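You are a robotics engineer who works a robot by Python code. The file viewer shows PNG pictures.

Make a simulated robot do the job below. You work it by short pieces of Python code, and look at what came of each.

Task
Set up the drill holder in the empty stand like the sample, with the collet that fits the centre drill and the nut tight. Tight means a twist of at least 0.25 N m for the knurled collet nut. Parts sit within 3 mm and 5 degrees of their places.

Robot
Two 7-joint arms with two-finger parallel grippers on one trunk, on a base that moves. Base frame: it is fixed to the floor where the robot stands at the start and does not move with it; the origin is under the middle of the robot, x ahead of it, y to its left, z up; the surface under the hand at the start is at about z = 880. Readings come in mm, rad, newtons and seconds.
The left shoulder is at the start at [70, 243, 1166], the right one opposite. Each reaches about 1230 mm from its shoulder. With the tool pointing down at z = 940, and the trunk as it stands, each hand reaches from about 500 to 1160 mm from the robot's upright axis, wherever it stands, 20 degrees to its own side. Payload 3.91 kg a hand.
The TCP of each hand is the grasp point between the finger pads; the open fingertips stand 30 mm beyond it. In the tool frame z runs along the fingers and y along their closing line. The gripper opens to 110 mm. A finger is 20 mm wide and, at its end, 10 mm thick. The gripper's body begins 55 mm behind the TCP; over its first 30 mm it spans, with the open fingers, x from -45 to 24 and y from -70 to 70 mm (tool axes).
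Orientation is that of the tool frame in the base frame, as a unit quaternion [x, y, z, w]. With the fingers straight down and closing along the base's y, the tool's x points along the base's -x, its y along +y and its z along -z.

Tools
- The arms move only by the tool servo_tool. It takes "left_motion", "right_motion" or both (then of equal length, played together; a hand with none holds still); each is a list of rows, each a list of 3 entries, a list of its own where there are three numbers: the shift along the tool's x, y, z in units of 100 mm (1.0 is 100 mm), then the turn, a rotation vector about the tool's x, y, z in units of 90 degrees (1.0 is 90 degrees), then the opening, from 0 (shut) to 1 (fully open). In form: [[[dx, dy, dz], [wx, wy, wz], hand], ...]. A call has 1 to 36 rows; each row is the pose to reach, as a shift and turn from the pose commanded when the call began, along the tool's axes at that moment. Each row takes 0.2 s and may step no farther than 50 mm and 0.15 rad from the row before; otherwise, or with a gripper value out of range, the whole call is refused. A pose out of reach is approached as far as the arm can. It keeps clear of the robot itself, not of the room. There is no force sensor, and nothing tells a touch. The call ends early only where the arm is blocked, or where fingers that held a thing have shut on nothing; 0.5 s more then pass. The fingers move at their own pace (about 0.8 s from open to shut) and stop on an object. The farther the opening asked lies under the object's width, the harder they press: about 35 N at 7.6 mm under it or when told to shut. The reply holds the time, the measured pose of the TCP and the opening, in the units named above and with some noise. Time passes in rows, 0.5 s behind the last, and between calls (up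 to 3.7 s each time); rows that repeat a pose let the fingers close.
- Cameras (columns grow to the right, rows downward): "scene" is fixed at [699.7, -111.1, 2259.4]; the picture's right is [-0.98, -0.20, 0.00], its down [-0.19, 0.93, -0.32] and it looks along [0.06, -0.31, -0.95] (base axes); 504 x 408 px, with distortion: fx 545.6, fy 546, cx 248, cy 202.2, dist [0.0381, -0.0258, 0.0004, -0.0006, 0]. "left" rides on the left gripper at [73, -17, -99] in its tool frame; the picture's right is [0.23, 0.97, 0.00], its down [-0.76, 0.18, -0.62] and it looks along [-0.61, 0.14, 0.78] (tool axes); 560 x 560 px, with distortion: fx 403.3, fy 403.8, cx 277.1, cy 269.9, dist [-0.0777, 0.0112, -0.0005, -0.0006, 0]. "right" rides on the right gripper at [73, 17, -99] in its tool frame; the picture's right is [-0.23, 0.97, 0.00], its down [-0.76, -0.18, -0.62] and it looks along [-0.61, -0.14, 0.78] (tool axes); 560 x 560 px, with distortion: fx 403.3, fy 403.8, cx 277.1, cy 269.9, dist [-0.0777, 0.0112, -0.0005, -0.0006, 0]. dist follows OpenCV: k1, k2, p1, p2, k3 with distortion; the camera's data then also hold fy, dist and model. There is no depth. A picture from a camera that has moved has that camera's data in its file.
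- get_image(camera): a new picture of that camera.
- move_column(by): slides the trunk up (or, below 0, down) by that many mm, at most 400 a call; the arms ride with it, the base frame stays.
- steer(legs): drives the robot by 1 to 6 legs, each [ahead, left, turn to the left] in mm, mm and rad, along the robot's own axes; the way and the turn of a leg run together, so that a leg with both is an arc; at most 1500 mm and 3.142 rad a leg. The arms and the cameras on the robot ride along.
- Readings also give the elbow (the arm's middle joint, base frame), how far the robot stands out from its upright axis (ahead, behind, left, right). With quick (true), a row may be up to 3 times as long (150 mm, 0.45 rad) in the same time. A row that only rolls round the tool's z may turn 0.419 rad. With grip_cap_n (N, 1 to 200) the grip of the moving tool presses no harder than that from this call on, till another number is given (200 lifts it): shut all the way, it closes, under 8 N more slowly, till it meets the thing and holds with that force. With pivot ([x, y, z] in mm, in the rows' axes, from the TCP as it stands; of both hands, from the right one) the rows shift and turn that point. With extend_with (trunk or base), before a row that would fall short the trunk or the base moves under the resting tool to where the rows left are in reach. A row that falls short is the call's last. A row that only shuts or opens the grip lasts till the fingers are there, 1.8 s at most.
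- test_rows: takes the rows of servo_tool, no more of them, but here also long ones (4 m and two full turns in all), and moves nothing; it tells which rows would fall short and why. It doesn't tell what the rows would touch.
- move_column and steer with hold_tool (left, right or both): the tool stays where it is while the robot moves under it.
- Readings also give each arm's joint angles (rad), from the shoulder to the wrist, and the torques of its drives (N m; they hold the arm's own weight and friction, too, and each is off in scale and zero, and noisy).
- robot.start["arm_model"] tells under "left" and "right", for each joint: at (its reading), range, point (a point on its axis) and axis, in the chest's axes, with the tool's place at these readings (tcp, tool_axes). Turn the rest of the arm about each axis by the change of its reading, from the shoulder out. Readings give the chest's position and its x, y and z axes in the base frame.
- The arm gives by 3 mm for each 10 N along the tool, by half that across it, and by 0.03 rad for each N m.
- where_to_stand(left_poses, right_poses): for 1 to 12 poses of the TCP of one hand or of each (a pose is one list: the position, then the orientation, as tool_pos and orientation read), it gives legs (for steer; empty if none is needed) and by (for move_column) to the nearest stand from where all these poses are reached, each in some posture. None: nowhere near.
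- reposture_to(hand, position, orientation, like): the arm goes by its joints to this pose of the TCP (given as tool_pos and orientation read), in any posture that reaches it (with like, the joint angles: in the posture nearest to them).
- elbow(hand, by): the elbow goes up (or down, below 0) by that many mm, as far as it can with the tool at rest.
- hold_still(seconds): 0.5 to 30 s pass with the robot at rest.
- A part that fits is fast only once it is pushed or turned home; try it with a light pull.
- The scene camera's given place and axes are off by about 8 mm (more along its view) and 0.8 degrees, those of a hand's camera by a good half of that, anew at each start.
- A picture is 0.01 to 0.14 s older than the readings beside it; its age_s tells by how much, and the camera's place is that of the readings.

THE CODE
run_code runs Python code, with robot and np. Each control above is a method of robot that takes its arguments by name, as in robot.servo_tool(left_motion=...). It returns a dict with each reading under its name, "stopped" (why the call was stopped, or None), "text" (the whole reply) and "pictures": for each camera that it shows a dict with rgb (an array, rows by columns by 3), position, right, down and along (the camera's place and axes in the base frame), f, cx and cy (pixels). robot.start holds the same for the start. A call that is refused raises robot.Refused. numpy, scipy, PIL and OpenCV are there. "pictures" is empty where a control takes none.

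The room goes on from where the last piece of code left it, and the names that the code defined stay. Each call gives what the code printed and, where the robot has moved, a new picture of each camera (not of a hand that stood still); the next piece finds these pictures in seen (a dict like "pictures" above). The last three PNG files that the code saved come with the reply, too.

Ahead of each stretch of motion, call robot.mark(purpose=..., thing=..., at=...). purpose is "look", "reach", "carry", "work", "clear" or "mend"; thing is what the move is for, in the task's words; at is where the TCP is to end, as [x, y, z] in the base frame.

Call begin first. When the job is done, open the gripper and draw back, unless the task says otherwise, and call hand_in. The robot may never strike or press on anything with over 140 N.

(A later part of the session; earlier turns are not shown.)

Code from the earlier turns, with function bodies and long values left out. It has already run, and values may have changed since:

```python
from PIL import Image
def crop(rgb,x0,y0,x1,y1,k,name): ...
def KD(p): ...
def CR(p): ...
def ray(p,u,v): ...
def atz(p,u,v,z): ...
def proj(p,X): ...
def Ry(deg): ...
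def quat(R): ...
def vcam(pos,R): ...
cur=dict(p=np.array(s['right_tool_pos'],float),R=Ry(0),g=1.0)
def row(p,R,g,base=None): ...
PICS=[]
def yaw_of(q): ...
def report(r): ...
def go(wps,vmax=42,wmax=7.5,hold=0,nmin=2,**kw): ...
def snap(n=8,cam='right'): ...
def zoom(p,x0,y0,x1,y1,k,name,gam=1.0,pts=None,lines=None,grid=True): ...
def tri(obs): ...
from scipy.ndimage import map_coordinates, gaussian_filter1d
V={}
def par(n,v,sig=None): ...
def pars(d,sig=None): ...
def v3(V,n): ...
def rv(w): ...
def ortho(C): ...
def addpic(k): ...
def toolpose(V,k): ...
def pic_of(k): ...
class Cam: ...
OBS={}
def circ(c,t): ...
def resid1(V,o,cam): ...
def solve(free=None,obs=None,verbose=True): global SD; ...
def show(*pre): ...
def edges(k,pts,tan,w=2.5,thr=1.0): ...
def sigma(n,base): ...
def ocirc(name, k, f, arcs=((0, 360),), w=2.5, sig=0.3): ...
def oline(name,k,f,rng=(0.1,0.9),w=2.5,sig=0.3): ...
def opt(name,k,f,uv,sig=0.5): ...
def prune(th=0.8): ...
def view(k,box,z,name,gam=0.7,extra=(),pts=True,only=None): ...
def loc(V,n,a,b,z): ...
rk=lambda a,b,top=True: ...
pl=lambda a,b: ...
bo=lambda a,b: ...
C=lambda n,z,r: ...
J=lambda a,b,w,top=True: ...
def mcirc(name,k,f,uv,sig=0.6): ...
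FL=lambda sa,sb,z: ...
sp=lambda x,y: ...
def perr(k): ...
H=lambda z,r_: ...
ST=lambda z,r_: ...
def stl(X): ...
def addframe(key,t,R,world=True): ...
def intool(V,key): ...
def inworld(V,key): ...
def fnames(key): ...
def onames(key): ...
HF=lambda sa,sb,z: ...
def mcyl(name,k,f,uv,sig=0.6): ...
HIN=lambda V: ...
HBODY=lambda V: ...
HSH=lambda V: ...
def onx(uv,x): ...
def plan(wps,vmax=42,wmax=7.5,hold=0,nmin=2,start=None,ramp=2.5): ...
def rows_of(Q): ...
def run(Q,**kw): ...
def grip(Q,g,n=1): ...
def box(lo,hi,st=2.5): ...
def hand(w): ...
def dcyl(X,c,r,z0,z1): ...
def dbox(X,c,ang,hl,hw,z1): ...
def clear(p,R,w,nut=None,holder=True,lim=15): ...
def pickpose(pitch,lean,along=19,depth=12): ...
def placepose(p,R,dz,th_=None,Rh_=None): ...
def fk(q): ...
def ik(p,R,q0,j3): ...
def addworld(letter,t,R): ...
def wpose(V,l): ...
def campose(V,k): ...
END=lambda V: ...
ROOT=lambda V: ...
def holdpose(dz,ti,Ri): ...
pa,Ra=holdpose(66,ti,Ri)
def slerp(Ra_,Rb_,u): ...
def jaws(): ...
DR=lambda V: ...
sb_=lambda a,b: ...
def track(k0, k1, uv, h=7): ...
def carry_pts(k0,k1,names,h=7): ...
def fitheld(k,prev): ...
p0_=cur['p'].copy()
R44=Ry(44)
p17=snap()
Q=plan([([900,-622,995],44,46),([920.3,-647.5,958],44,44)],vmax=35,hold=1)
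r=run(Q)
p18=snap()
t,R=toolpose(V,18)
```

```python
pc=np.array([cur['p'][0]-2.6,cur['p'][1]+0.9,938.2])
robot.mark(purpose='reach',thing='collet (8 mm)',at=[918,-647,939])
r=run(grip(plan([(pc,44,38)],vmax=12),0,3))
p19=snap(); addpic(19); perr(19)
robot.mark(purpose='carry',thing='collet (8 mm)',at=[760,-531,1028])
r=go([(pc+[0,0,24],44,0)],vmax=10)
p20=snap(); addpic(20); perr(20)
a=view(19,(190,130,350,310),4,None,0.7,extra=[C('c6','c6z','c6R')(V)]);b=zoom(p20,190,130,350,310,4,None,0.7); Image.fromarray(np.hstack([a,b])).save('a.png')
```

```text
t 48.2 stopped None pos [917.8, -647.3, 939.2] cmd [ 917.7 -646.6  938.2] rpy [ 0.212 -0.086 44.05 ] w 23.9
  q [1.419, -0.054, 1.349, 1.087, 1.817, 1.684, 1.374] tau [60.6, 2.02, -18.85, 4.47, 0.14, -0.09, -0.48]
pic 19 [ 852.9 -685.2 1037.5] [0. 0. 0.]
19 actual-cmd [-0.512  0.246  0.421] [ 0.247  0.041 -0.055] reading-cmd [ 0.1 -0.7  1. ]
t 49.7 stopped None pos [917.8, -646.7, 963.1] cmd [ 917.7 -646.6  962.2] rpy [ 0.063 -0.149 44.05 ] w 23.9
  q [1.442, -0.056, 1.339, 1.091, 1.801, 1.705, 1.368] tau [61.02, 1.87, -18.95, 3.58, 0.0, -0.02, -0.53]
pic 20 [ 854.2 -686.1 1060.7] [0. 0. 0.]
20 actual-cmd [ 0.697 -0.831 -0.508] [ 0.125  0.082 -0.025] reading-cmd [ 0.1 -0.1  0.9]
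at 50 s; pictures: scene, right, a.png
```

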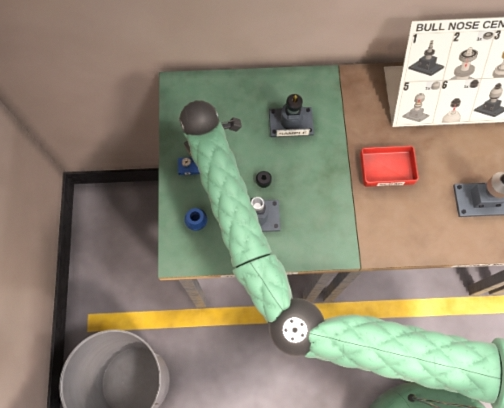

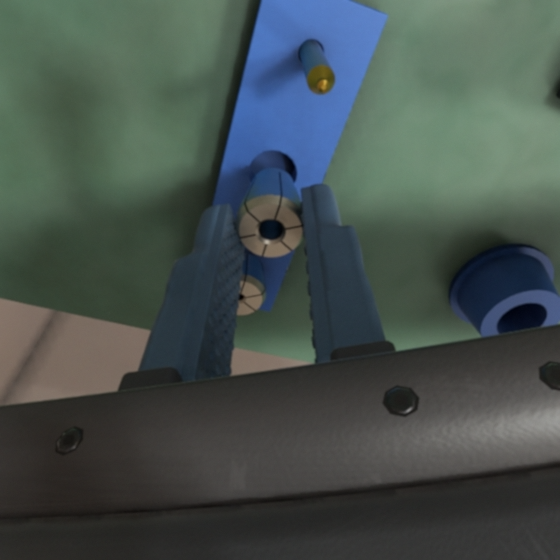

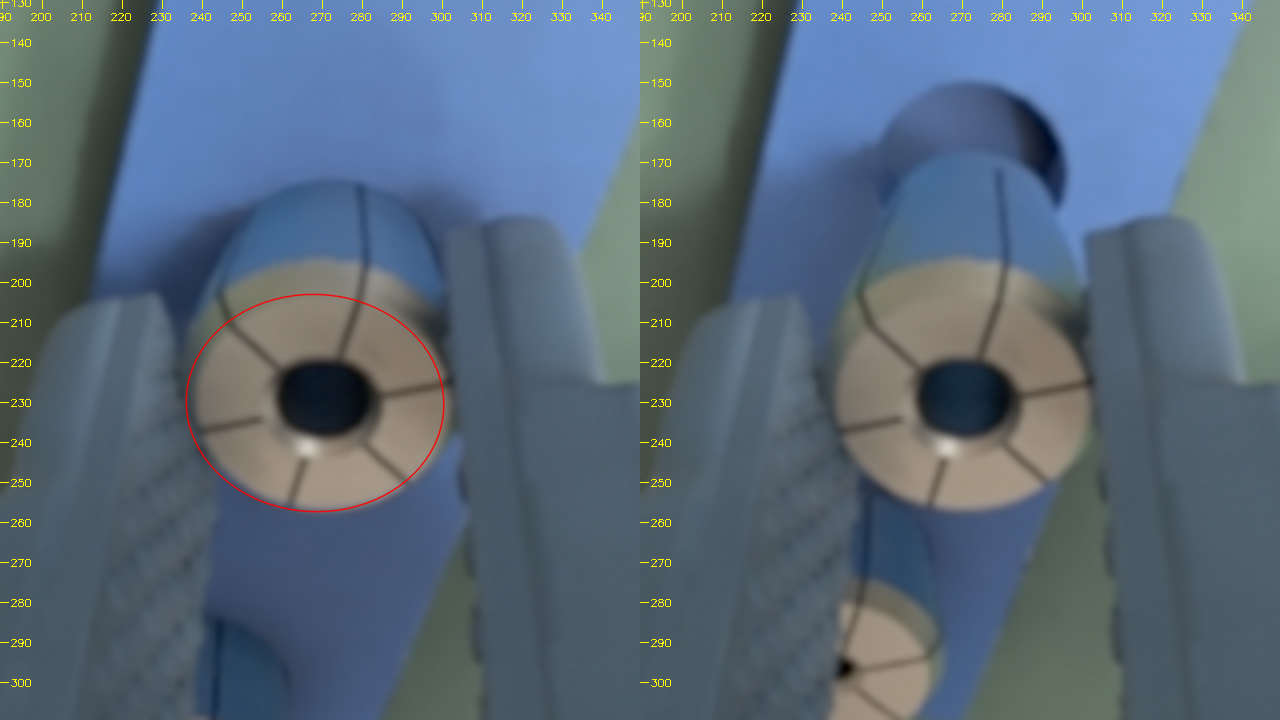

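```python
cT=Cam(V,'T20')
for L in (28,30,32,34): 
    q=cT.proj(circ((0,0,22.3+L,12.5-(L-3.6)*0.1405),np.linspace(0,6.28,90))); print(L,q[q[:,1].argmin()])
robot.mark(purpose='carry',thing='collet (8 mm)',at=[760,-531,1028])
Q=plan([([905,-637,1005],44,0),([830,-583,1066],44,0),([760,-531.6,1062],44,0)],vmax=28,hold=1,ramp=3)
r=run(Q); print(r['right_elbow'])
p21=snap(); addpic(21); perr(21)
view(21,(170,20,380,290),4,'a.png',0.7,extra=[C('hs','hsz','hri')(V),ST(V['stz'],V['stR'])]+jaws())
```

```text
28 [271.121 170.909]
30 [271.22  169.419]
32 [271.317 167.962]
34 [271.412 166.538]
t 52.9 stopped None pos [758.7, -532.0, 1062.6] cmd [ 760.  -531.6 1062. ] rpy [ 0.129  0.319 44.05 ] w 23.9
  q [1.492, -0.377, 1.288, 1.702, 1.618, 1.827, 1.066] tau [54.62, -0.91, -21.36, 0.21, 0.13, 0.23, -0.65]
[585.7, -74.9, 1132.2]
pic 21 [ 695.3 -570.  1161.1] [0. 0. 0.]
21 actual-cmd [-0.783 -0.256 -0.292] [-0.219  0.219  0.037] reading-cmd [-1.3 -0.4  0.6]
at 53 s; pictures: scene, right, a.png
```

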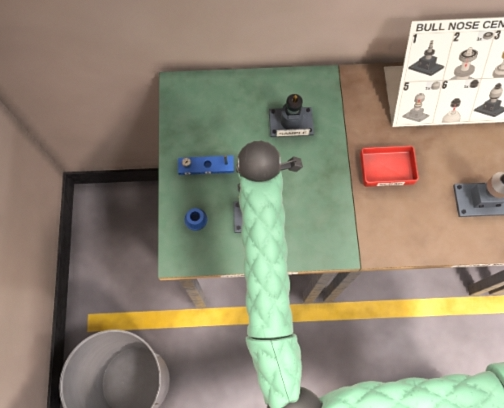

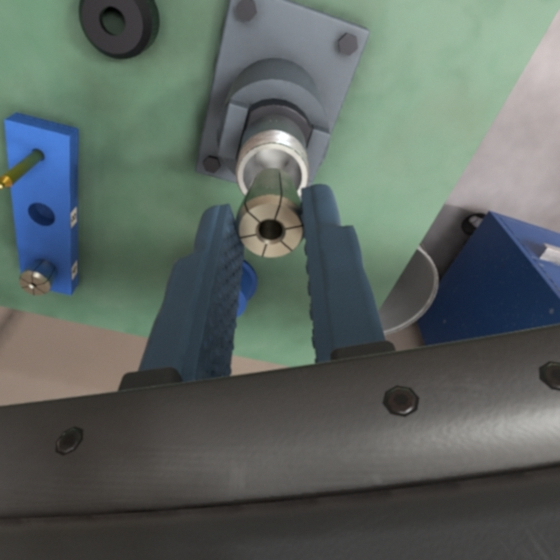

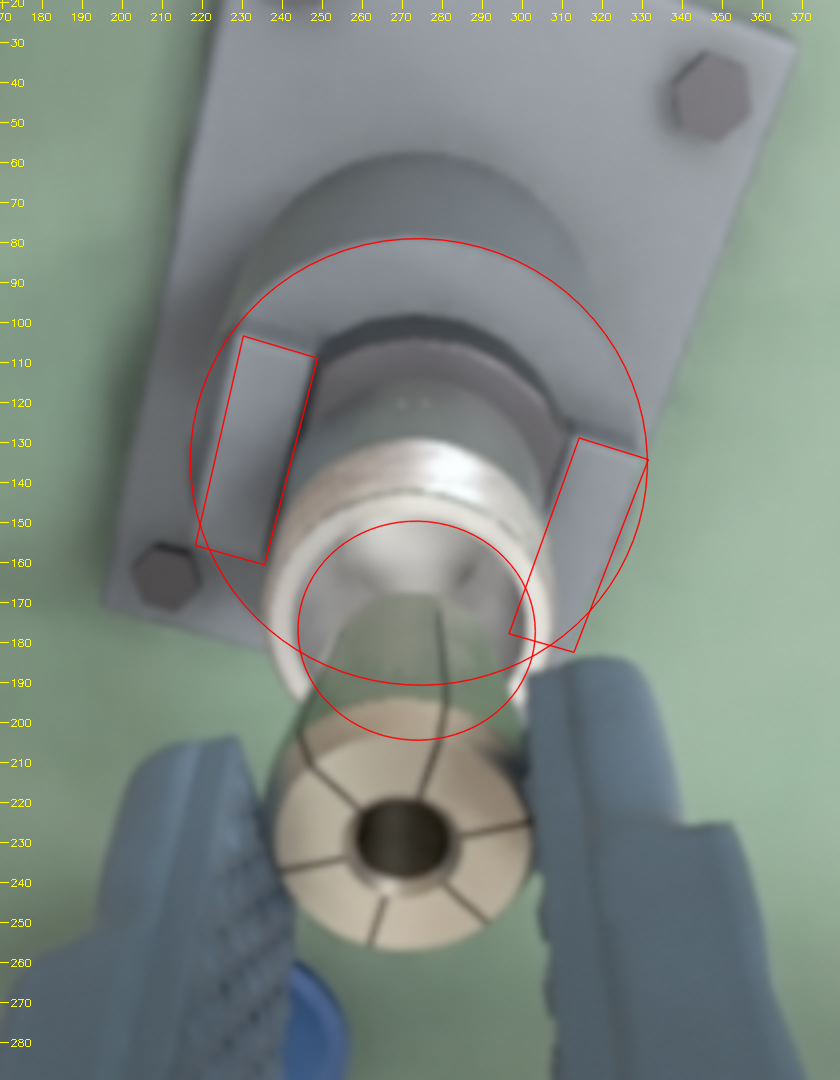

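```python
ocirc('sttop',21,C('st','stz','stR'),[(-50,50)],w=2);ocirc('hsin',21,C('hs','hsz','hri'),[(-100,-25),(25,100)],w=2)
opt('boFR',21,bo(-1,1),(347.8,43.5));opt('boBL',21,bo(1,-1),(210.8,164.3))
ocirc('n3top',21,C('n3','ntz','ntr'),w=2)
solve(fnames('p21'),onames(21),False);prune(1.0);solve(fnames('p21'),onames(21)); off=perr(21)
pars(dict(cix=0,ciy=0,ciz=22.3)); par('ciz',22.3,0.7)
ocirc('ci','T21',C('ci','ciz','c6R'),[(100,260)],w=2); solve(['cix','ciy','ciz'],['ci@T21']); show('ci')
t,R=toolpose(V,21); e=t+R@v3(V,'ci')-v3(V,'hs'); print(e)
assert np.hypot(e[0],e[1])<2.5
pd=np.array([cur['p'][0]-e[0],cur['p'][1]-e[1],V['hsz']+29.4+0.9-off[2]])
r=go([(np.r_[pd[:2],1050],44,0),(pd,44,0)],vmax=8)
p22=snap(); addpic(22); perr(22)
a=view(22,(190,110,350,290),4,'a.png',0.7,extra=[C('hs','hsz','hri')(V)])
```

```text
cost 5.369941194517102
{'sttop@21': 0.26, 'hsin@21': 0.21, 'boFR@21': 0.56, 'boBL@21': 0.15, 'n3top@21': 0.12}
21 actual-cmd [-1.076  0.264  0.463] [-0.137  0.234  0.087] reading-cmd [-1.3 -0.4  0.6]
cost 2.394790699448089
{'ci@T21': 0.31}
cix=-0.77(0.48)  ciy=-0.39(0.15)  ciz=22.74(0.64)
[ 0.266  0.    42.563]
t 54.4 stopped None pos [758.8, -531.2, 1027.2] cmd [ 759.734 -531.6   1026.993] rpy [-0.02   0.255 44.05 ] w 23.9
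  q [1.457, -0.386, 1.311, 1.712, 1.653, 1.796, 1.07] tau [54.29, -0.83, -21.33, 1.86, -0.03, 0.15, -0.49]
pic 22 [ 694.6 -569.9 1126.5] [0. 0. 0.]
22 actual-cmd [-1.125 -0.162  0.172] [-0.174  0.195 -0.038] reading-cmd [-0.934  0.4    0.207]
at 54 s; pictures: scene, right, a.png
```

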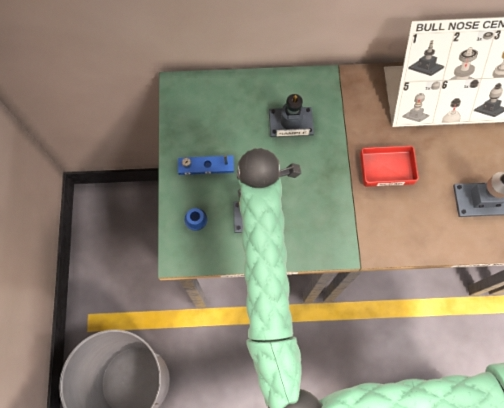

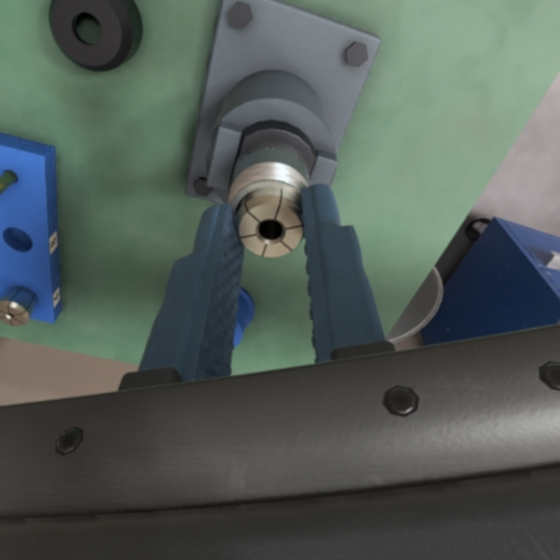

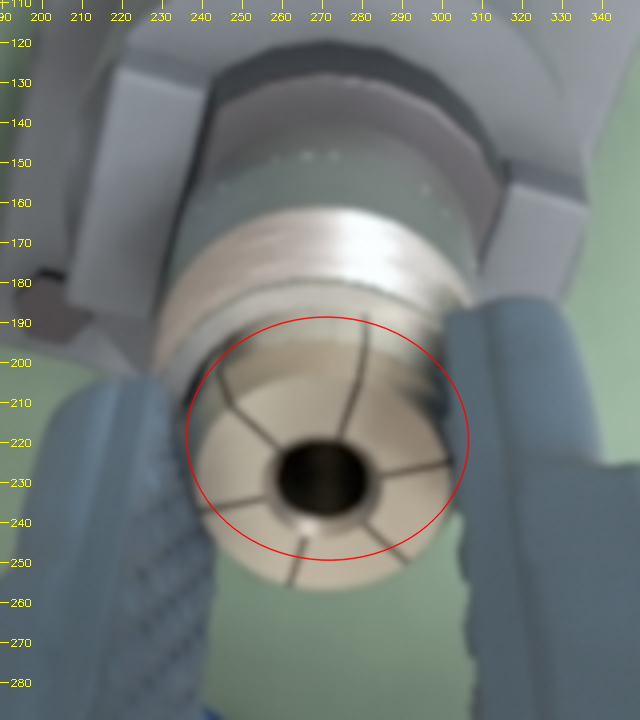

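```python
robot.mark(purpose='clear',thing='collet (8 mm)',at=[760,-531,1027])
r=run([(cur['p'],R44,34)]*2)
p23=snap(); addpic(23)
robot.mark(purpose='reach',thing='centre drill',at=[869,-659,949])
p0_=cur['p'].copy()
Q=plan([(p0_+[2,-2,20],44,34),([815,-595,1045],44,32),([869.2,-658.6,985],44,30)],vmax=32,hold=1)
for p_,R_,g_ in Q:
    c=clear(p_,R_,g_,lim=15)
    if c: print(p_,c)
r=run(Q); print(r['right_elbow'])
p24=snap(); addpic(24); perr(24)
a=zoom(p22,190,110,350,290,4,None,0.7);b=zoom(p23,190,110,350,290,4,None,0.7); Image.fromarray(np.hstack([a,b])).save('a.png')
view(24,(180,60,380,290),5,'b.png',extra=[[DR(V)[0],DR(V)[1]],(V['dbx'],V['dby'],V['rkz'],4),[rk(a,b)(V) for a,b in [(1,1),(-1,1),(-1,-1),(1,-1)]]])
```

```text
t 55.1 stopped None pos [759.3, -531.3, 1027.2] cmd [ 759.734 -531.6   1026.993] rpy [-0.02   0.255 44.05 ] w 34.3
  q [1.457, -0.386, 1.311, 1.71, 1.651, 1.796, 1.072] tau [54.19, -0.1, -20.99, 2.25, 0.1, 0.18, -0.57]
pic 23 [ 696.4 -569.7 1126.9] [0. 0. 0.]
[ 760.2   -532.062 1038.192] {'fingers-hbody': 11.2}
t 58.1 stopped None pos [868.9, -660.0, 985.2] cmd [ 869.2 -658.6  985. ] rpy [-0.043 -0.106 44.156] w 31.1
  q [1.475, -0.094, 1.377, 1.241, 1.731, 1.709, 1.246] tau [60.06, 0.12, -20.04, 2.21, -0.03, 0.32, -0.51]
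[611.7, -227.2, 1117.2]
pic 24 [ 805.2 -696.7 1084. ] [0. 0. 0.]
24 actual-cmd [ 0.137  0.357 -0.129] [-0.036  0.093  0.034] reading-cmd [-0.3 -1.4  0.2]
at 58 s; pictures: scene, right, a.png, b.png
```

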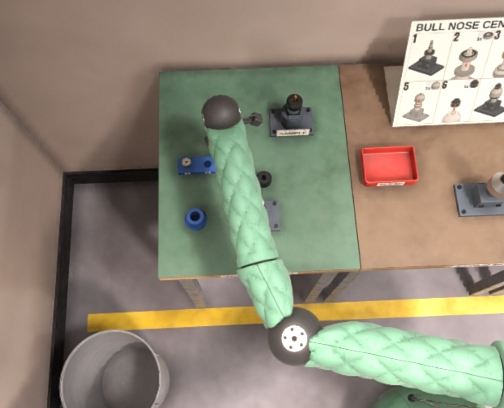

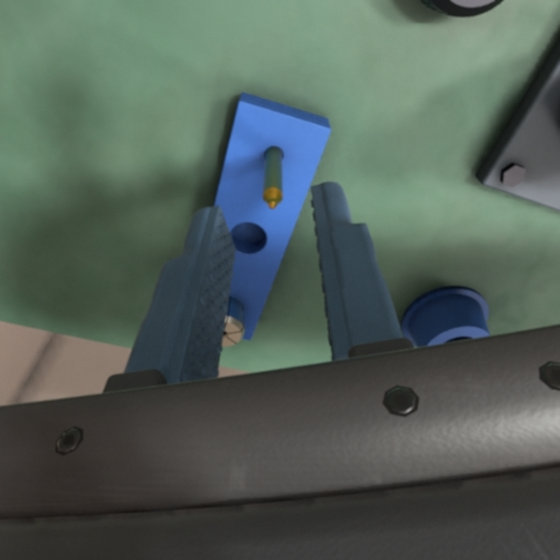

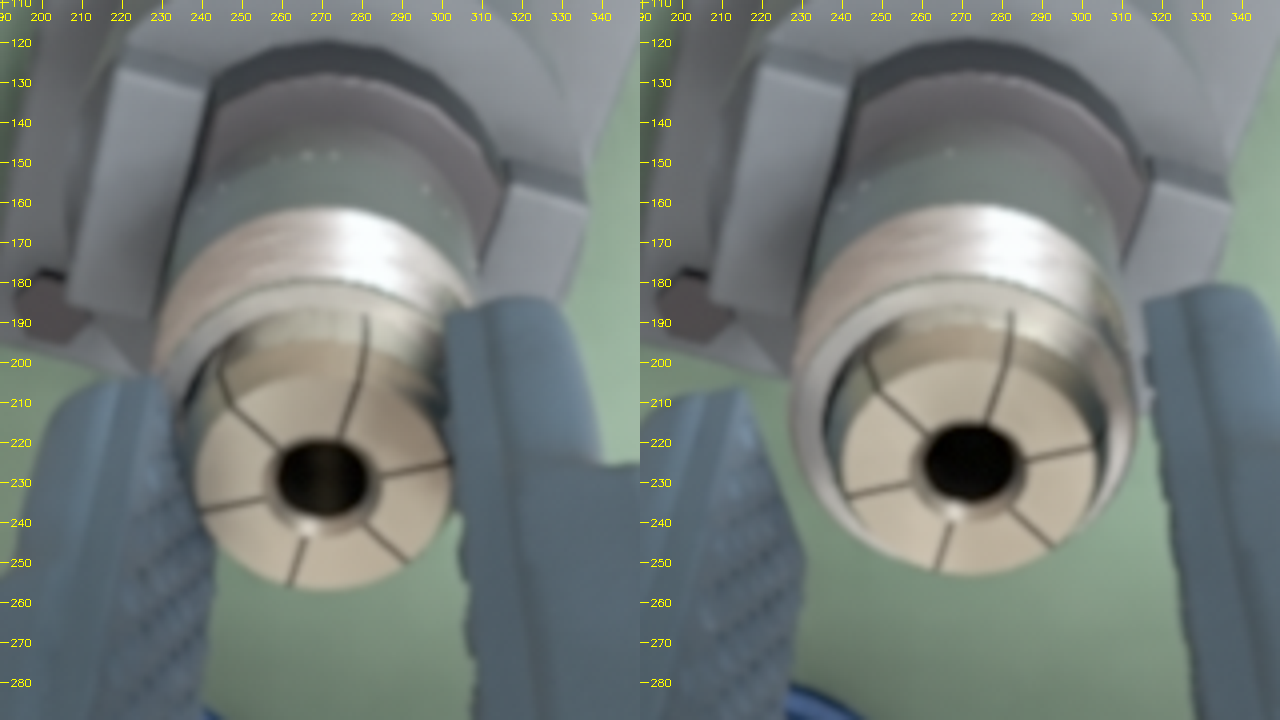

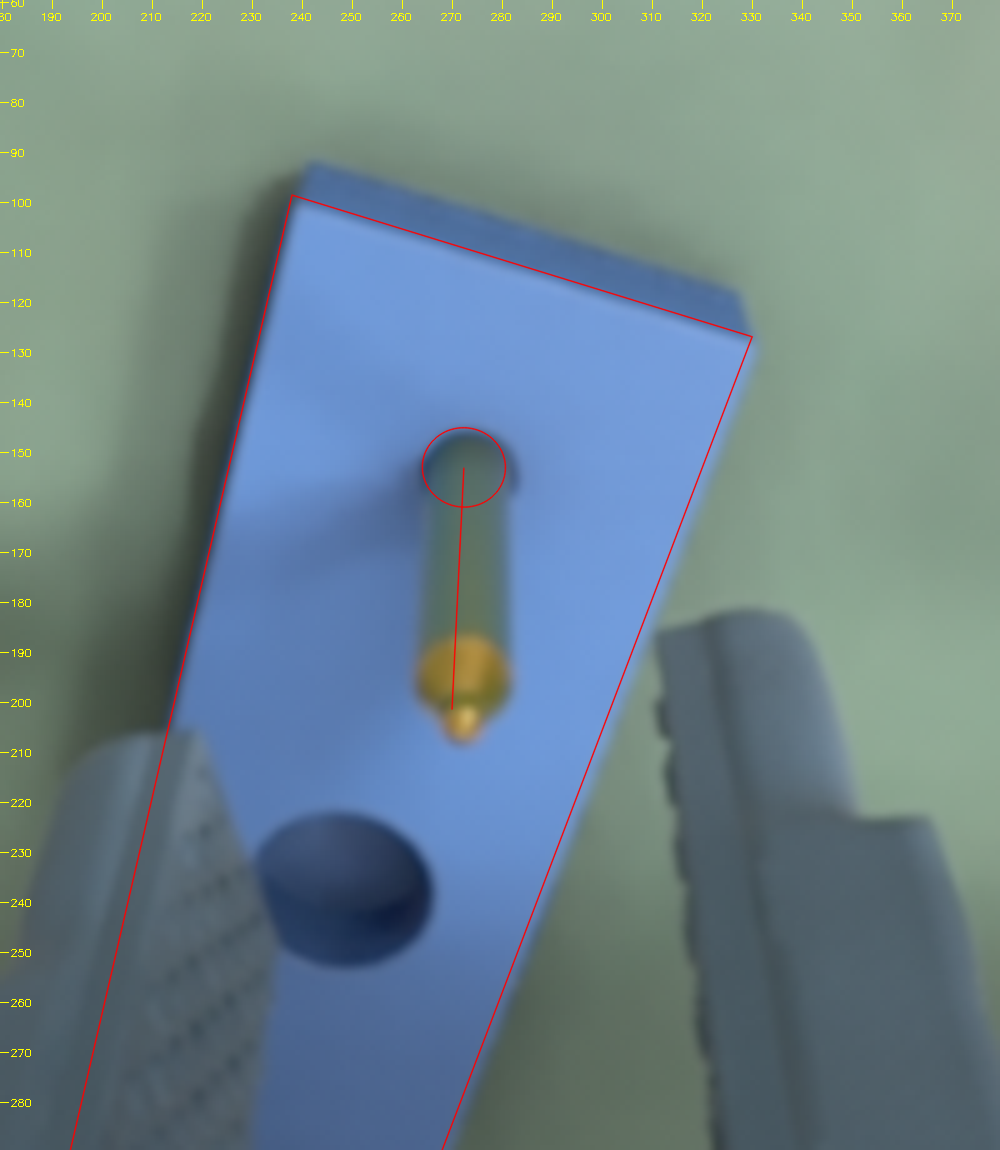

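```python
def locate(k,extra=()):
    ocirc('sttop',k,C('st','stz','stR'),[(-50,50)],w=3)
    cam=Cam(V,k); rgb=PICS[k]['rgb']
    solve(fnames(f'p{k}'),onames(k),False);prune(1.0);solve(fnames(f'p{k}'),onames(k)); return perr(k)
ocirc('n3top',23,C('n3','ntz','ntr'),w=3.5); carry_pts(21,23,['boFR'],13); 
solve(fnames('p23'),onames(23),False)
ocirc('hsout',23,C('hs','hsz','hro'),[(-110,-70),(70,110)],w=2);locate(23)
pars(dict(csx=V['hsx'],csy=V['hsy']),0.2); par('csz',1002)
mcirc('cs',23,C('cs','csz','c6R'),[(240,226),(272,199),(303.3,226),(271,253)],0.4); solve(['csx','csy','csz'],['cs@23']); show('cs')
opt('rkA',24,rk(-1,1),(331.3,128.3));opt('rkB',24,rk(-1,-1),(238.6,99.8));opt('rkAb',24,rk(-1,1,0),(327.3,117.8));opt('rkBb',24,rk(-1,-1,0),(241.5,91.3));opt('tip',24,lambda V:v3(V,'dt'),(271.8,204.3))
solve(fnames('p24'),onames(24)); off=perr(24)
pg=np.array([V['dtx'],V['dty']+0.1,949.3])-off; print(pg)
robot.mark(purpose='reach',thing='centre drill',at=[869,-659,949])
r=run(grip(plan([(pg,44,22)],vmax=15),0,3))
p25=snap(); addpic(25); perr(25)
robot.mark(purpose='carry',thing='centre drill',at=[760,-531,1037])
r=go([(pg+[0,0,26],44,0)],vmax=10)
p26=snap(); addpic(26); perr(26)
a=zoom(p25,220,140,320,300,6,None,0.7);b=zoom(p26,220,140,320,300,6,None,0.7); Image.fromarray(np.hstack([a,b])).save('a.png')
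view(23,(190,110,350,290),5,'b.png')
```

```text
boFR [-2.6  0.1] 0.902
cost 11.004906784945067
{'n3top@23': 0.2, 'hsout@23': 0.45, 'sttop@23': 0.18}
23 actual-cmd [-0.746  0.323  1.198] [0.083 0.237 0.126] reading-cmd [-0.434  0.3    0.207]
cost 2.5654391926937246
{'cs@23': 0.21}
csx=759.22(0.17)  csy=-530.78(0.12)  csz=1003.56(0.35)
cost 4.157567587523442
{'rkA@24': 0.17, 'rkB@24': 0.3, 'rkAb@24': 0.4, 'rkBb@24': 0.08, 'tip@24': 0.6}
24 actual-cmd [-0.029 -0.421 -0.963] [0.039 0.082 0.006] reading-cmd [-0.3 -1.4  0.2]
[ 869.208 -658.484  950.263]
t 60.1 stopped None pos [868.7, -657.6, 951.8] cmd [ 869.208 -658.484  950.263] rpy [ 0.192  0.169 44.156] w 6.2
  q [1.445, -0.096, 1.398, 1.237, 1.749, 1.677, 1.251] tau [58.51, 0.97, -20.04, 3.5, 0.1, 0.13, -0.44]
pic 25 [ 805.6 -697.  1049.1] [0. 0. 0.]
25 actual-cmd [ 0.37   0.174 -0.304] [ 0.135  0.207 -0.023] reading-cmd [-0.508  0.884  1.537]
t 61.6 stopped None pos [869.3, -659.3, 976.4] cmd [ 869.208 -658.484  976.263] rpy [ 0.192  0.169 44.156] w 6.2
  q [1.47, -0.096, 1.386, 1.241, 1.731, 1.7, 1.248] tau [59.96, 1.46, -20.02, 1.64, -0.03, 0.35, -0.52]
pic 26 [ 804.4 -698.2 1075.9] [0. 0. 0.]
26 actual-cmd [-0.747 -1.223  0.473] [ 0.035  0.168 -0.044] reading-cmd [ 0.092 -0.816  0.137]
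at 62 s; pictures: scene, right, a.png, b.png
```

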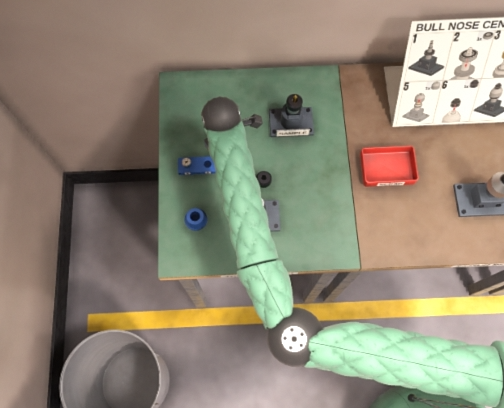

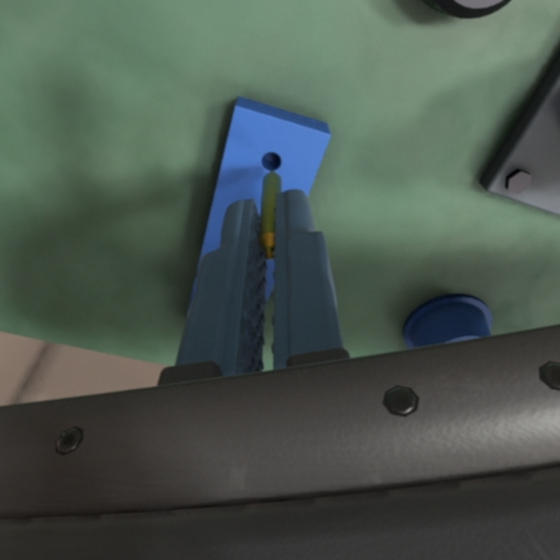

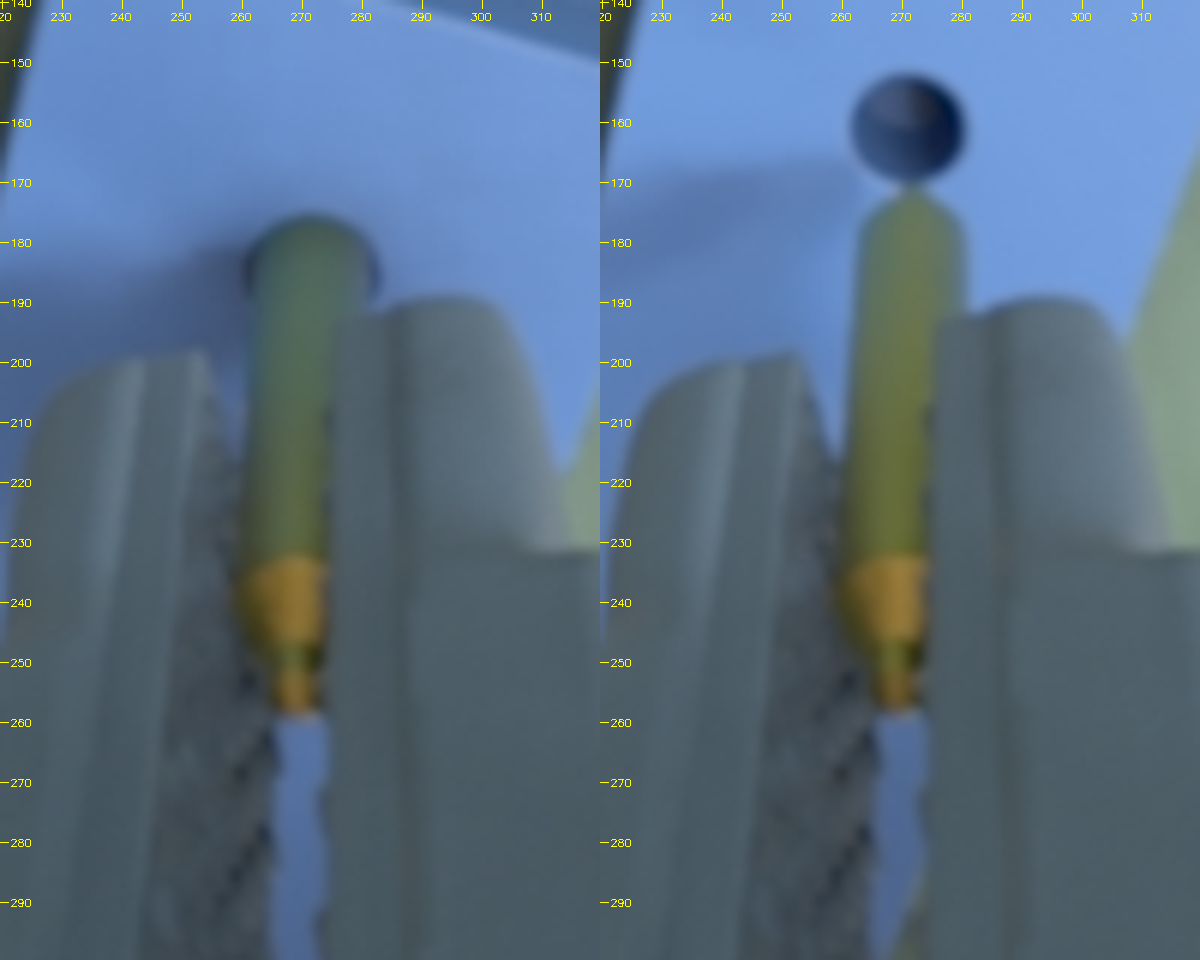

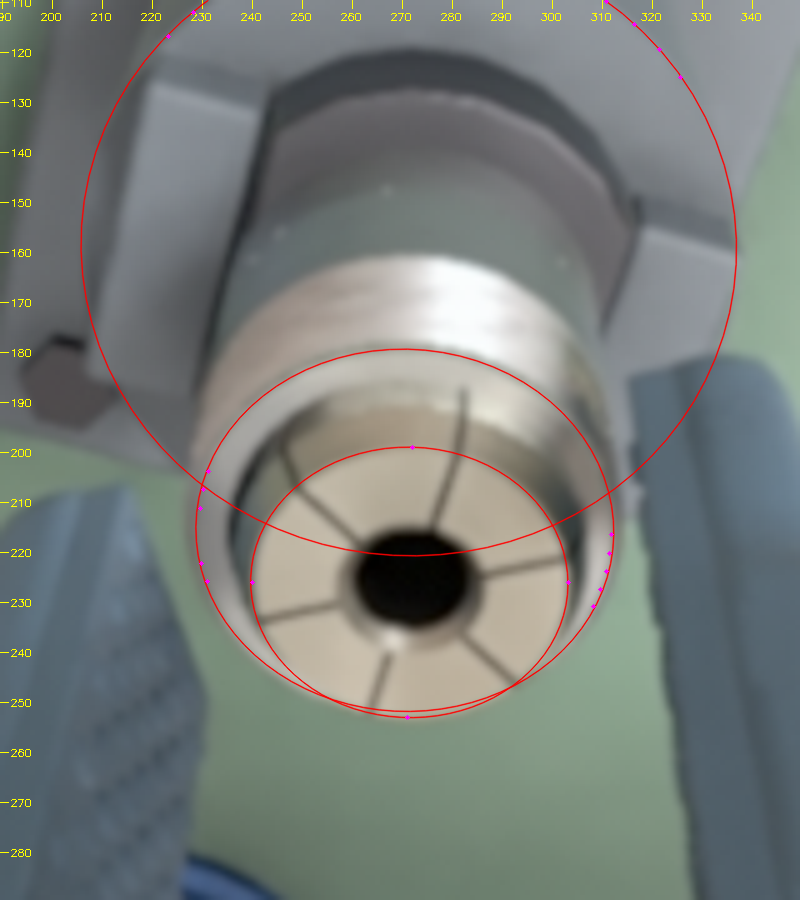

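```python
robot.mark(purpose='carry',thing='centre drill',at=[760,-531,1038])
Q=plan([([858,-646,1030],44,0),([810,-590,1083],44,0),([760.3,-531.3,1080],44,0)],vmax=28,hold=1,ramp=3)
r=run(Q); print(r['right_elbow'])
p27=snap(); addpic(27); perr(27)
ocirc('n3top',27,C('n3','ntz','ntr'),w=3); carry_pts(21,27,['boFR','boBL'],12)
solve(fnames('p27'),onames(27),False)
ocirc('cs',27,C('cs','csz','c6R'),[(-110,110)],w=2)
locate(27)
view(27,(215,100,325,270),7,'a.png',0.7,extra=[(V['csx'],V['csy'],V['csz']-2,V['c6r'])])
```

```text
t 64.9 stopped None pos [759.7, -532.7, 1081.1] cmd [ 760.3 -531.3 1080. ] rpy [ 0.129  0.318 44.156] w 6.2
  q [1.51, -0.372, 1.278, 1.689, 1.602, 1.845, 1.068] tau [54.79, -1.31, -20.68, 0.38, 0.19, 0.28, -0.53]
[583.4, -79.7, 1144.0]
pic 27 [ 697.3 -569.4 1179.2] [0. 0. 0.]
27 actual-cmd [ 0.885  0.331 -0.101] [-0.085  0.218  0.087] reading-cmd [-0.6 -1.4  1.1]
boFR [-0.6  0.7] 0.968
boBL [-0.6  0.5] 0.954
cost 5.295628931111044
{'n3top@27': 0.13, 'boFR@27': 0.22, 'boBL@27': 0.18, 'cs@27': 0.34, 'sttop@27': 0.18}
27 actual-cmd [ 0.32  -0.094 -0.138] [0.063 0.257 0.13 ] reading-cmd [-0.6 -1.4  1.1]
at 65 s; pictures: scene, right, a.png
```

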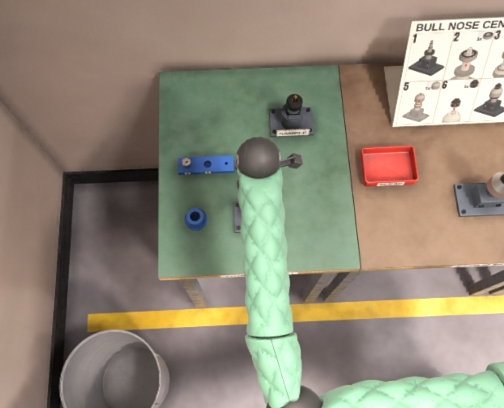

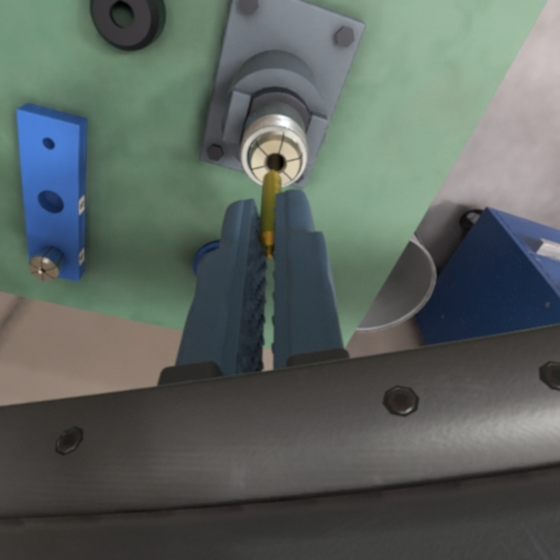

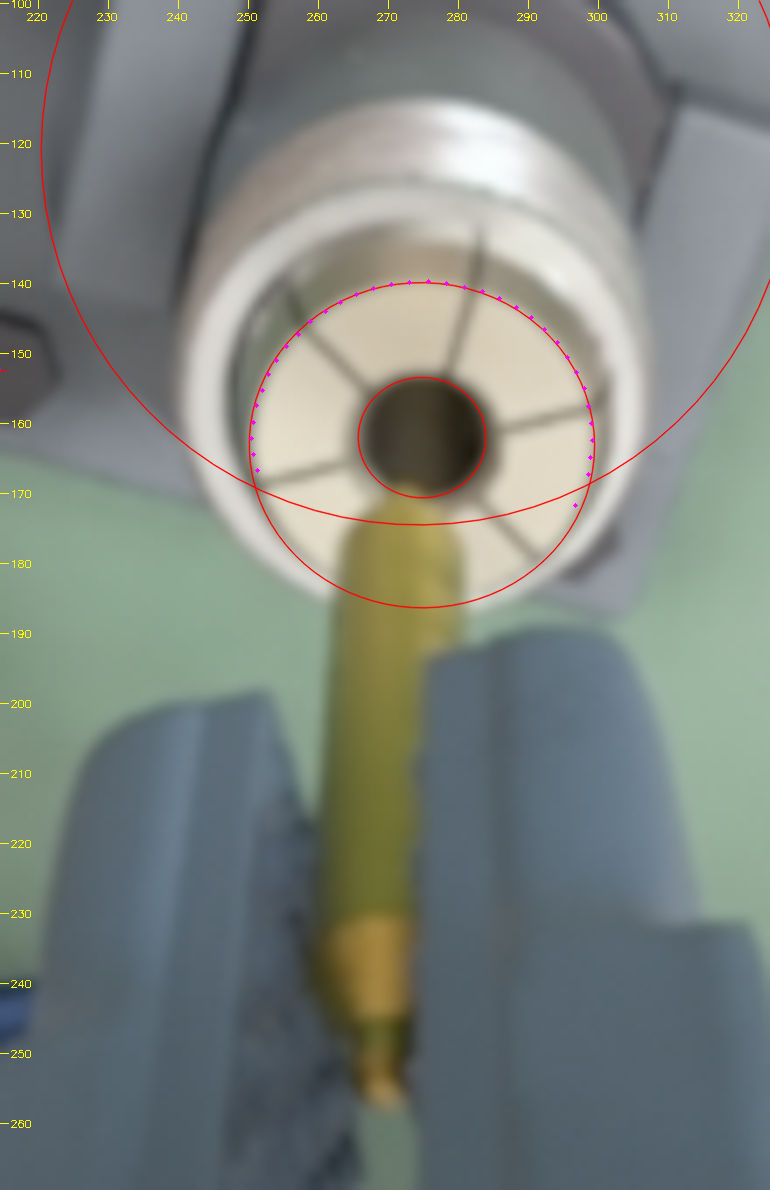

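```python
def vprof(p,u,v0,v1):
    v=np.arange(v0,v1,0.125); a=np.array([np.mean([map_coordinates(p['rgb'][...,c],[v,np.full(len(v),u+o)],order=1) for o in(-1,0,1)],0) for c in range(3)])
    g=np.linalg.norm(gaussian_filter1d(a,5,axis=1,order=1,mode='nearest'),axis=0); return v[g.argmax()]
for p in (p25,p26,p27): print(vprof(p,269,227,237),vprof(p,268.5,242,249),vprof(p,269.5,256,263),vprof(p,272,166,174),vprof(p,266,170,179),vprof(p,277.5,172,179))
print(vprof(p24,272.5,182,190))
c=Cam(V,24)
for h in (7,8,9,10):
    q=c.proj(circ((V['dtx'],V['dty'],V['dtz']-h,4),np.linspace(0,6.28,90))); print(h,q[:,1].min())
cT=Cam(V,'T27')
for x in (-1,0,1):
    print(x,[(z,round(cT.proj(circ((x,0,z,4),np.linspace(0,6.28,90)))[:,1].min(),1)) for z in (14,15,16,17,18)],[(z,cT.proj([[x,0,z]])[0].round(1)) for z in (6,7,8)],[(z,round(cT.proj(circ((x,0,z,1.6),np.linspace(0,6.28,90)))[:,1].min(),1)) for z in (62,64,66,68)])
t,R=toolpose(V,27); print('bore in tool',R.T@(v3(V,'cs')-t), cT.proj([[0,0,60],[0,-0.5,60]]))
a=zoom(p26,245,155,295,270,10,None,0.7);b=zoom(p27,245,155,295,270,10,None,0.7); Image.fromarray(np.hstack([a,b])).save('a.png')
```

```text
232.375 246.25 258.875 173.25 176.375 176.5
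232.375 245.75 258.375 169.5 173.625 174.0
230.625 244.625 257.5 169.125 173.25 172.75
186.75
7 185.85275638542578
8 184.70079542958513
9 183.5605225646426
10 182.43176494839082
-1 [(14, np.float64(235.5)), (15, np.float64(233.8)), (16, np.float64(232.2)), (17, np.float64(230.5)), (18, np.float64(228.9))] [(6, array([270.5, 260.1])), (7, array([270.6, 258.2])), (8, array([270.6, 256.3]))] [(62, np.float64(177.7)), (64, np.float64(175.7)), (66, np.float64(173.7)), (68, np.float64(171.7))]
0 [(14, np.float64(233.0)), (15, np.float64(231.3)), (16, np.float64(229.7)), (17, np.float64(228.0)), (18, np.float64(226.4))] [(6, array([269.7, 257.6])), (7, array([269.8, 255.7])), (8, array([269.9, 253.9]))] [(62, np.float64(175.6)), (64, np.float64(173.6)), (66, np.float64(171.6)), (68, np.float64(169.6))]
1 [(14, np.float64(230.5)), (15, np.float64(228.8)), (16, np.float64(227.1)), (17, np.float64(225.5)), (18, np.float64(223.9))] [(6, array([269. , 255.1])), (7, array([269. , 253.2])), (8, array([269.1, 251.4]))] [(62, np.float64(173.5)), (64, np.float64(171.5)), (66, np.float64(169.5)), (68, np.float64(167.6))]
bore in tool [ 0.389  1.123 76.311] [[272.08  181.178]
 [270.928 181.425]]
at 65 s; pictures: a.png
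```

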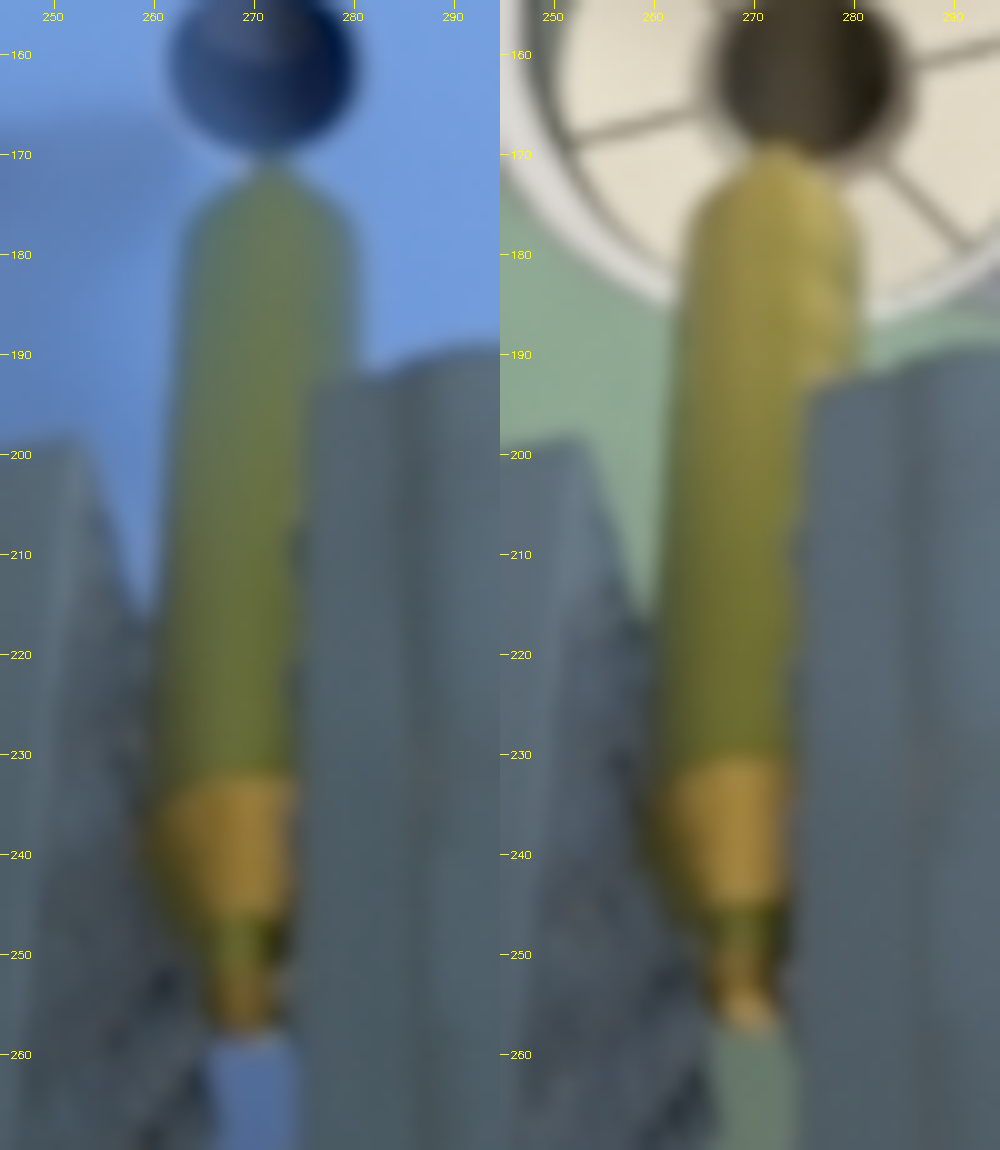

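```python
d=R44@np.array([0.2,1.2,0]); xy=cur['p'][:2]+d[:2]
robot.mark(purpose='carry',thing='centre drill',at=[759,-531,1038])
r=go([(np.r_[xy,1073],44,0),(np.r_[xy,1055],44,0)],vmax=5)
p28=snap(); addpic(28); perr(28)
print(vprof(p28,269,225,240))
view(28,(215,110,325,280),6,'a.png',0.7,extra=[C('cs','csz','c6R')(V)])
```

```text
t 66.6 stopped None pos [758.1, -530.7, 1055.0] cmd [ 759.323 -530.576 1055.   ] rpy [ 0.086  0.212 44.05 ] w 6.2
  q [1.485, -0.38, 1.293, 1.705, 1.627, 1.824, 1.066] tau [54.82, -1.26, -21.26, 1.38, 0.02, 0.22, -0.56]
pic 28 [ 695.3 -569.9 1154.4] [0. 0. 0.]
28 actual-cmd [-0.009 -0.876  0.188] [-0.023  0.175  0.006] reading-cmd [-1.223 -0.124  0.   ]
230.0
at 67 s; pictures: scene, right, a.png
```

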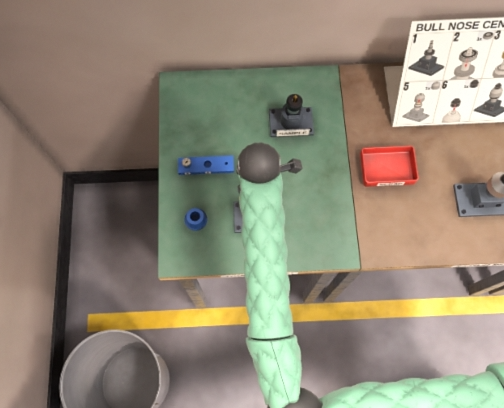

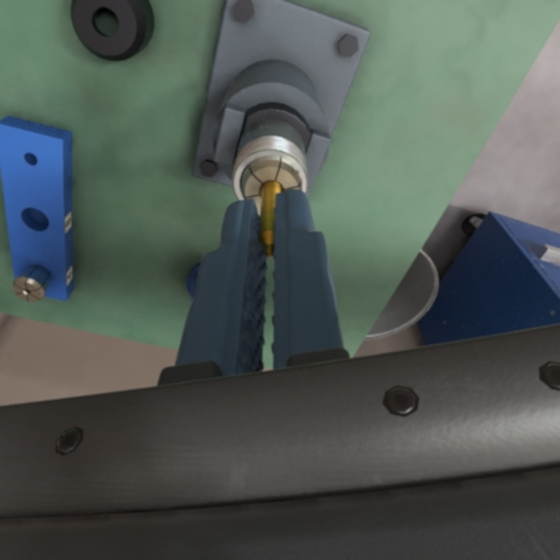

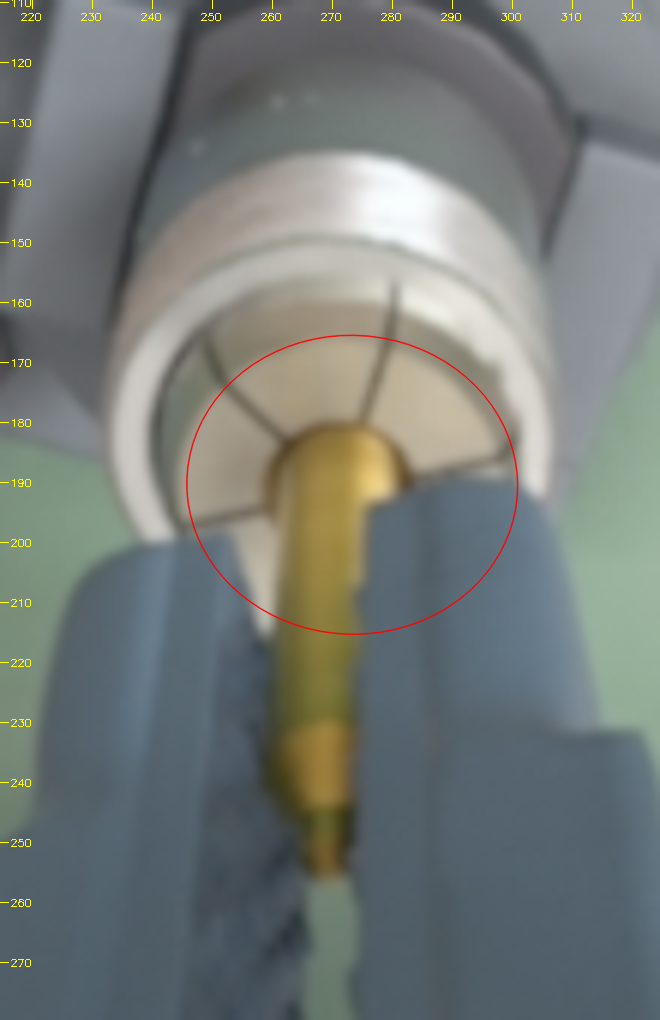

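```python
robot.mark(purpose='carry',thing='centre drill',at=[759,-531,1037])
r=go([(np.r_[xy+[0.3,-0.2],1036.8],44,0)],vmax=5)
p29=snap(); addpic(29); perr(29)
robot.mark(purpose='clear',thing='centre drill',at=[759,-531,1037])
r=run([(cur['p'],R44,40)]*2)
p30=snap(); addpic(30)
ocirc('n3top',30,C('n3','ntz','ntr'),w=4); solve(fnames('p30'),onames(30),False)
ocirc('n3top',30,C('n3','ntz','ntr'),w=2);ocirc('hsout',30,C('hs','hsz','hro'),[(-110,-70),(70,110)],w=2);locate(30)
print(vprof(p29,269,222,240),vprof(p30,269,215,240))
a=zoom(p29,215,110,325,280,6,None,0.7)
b=view(30,(215,110,325,280),6,None,0.7,extra=[C('cs','csz','c6R')(V),(V['csx'],V['csy'],V['smtz'],0.3),(V['csx'],V['csy'],V['smtz']-7,4)]); Image.fromarray(np.hstack([a,b])).save('a.png')
```

```text
t 68.0 stopped None pos [758.4, -530.4, 1040.7] cmd [ 759.623 -530.776 1036.8  ] rpy [-0.149 -0.063 44.156] w 6.2
  q [1.47, -0.384, 1.304, 1.709, 1.646, 1.806, 1.07] tau [47.87, -0.86, -17.19, 1.05, -0.15, 0.42, -0.56]
pic 29 [ 693.9 -569.9 1140.1] [0. 0. 0.]
29 actual-cmd [-1.275 -0.669  4.373] [ 0.019 -0.054 -0.051] reading-cmd [-1.223  0.376  3.9  ]
t 69.0 stopped None pos [759.0, -531.6, 1037.3] cmd [ 759.623 -530.776 1036.8  ] rpy [-0.106  0.043 44.156] w 40.3
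  q [1.468, -0.384, 1.306, 1.71, 1.646, 1.805, 1.07] tau [52.7, -0.96, -21.12, 1.31, 0.04, 0.21, -0.5]
pic 30 [ 695.1 -568.5 1136.1] [0. 0. 0.]
cost 30.350333001474123
{'n3top@30': 1.14, 'hsout@30': 0.43, 'sttop@30': 0.15}
30 actual-cmd [-0.595 -0.001 -0.083] [ 0.086  0.117 -0.141] reading-cmd [-0.623 -0.824  0.5  ]
229.75 216.5
at 69 s; pictures: scene, right, a.png
```

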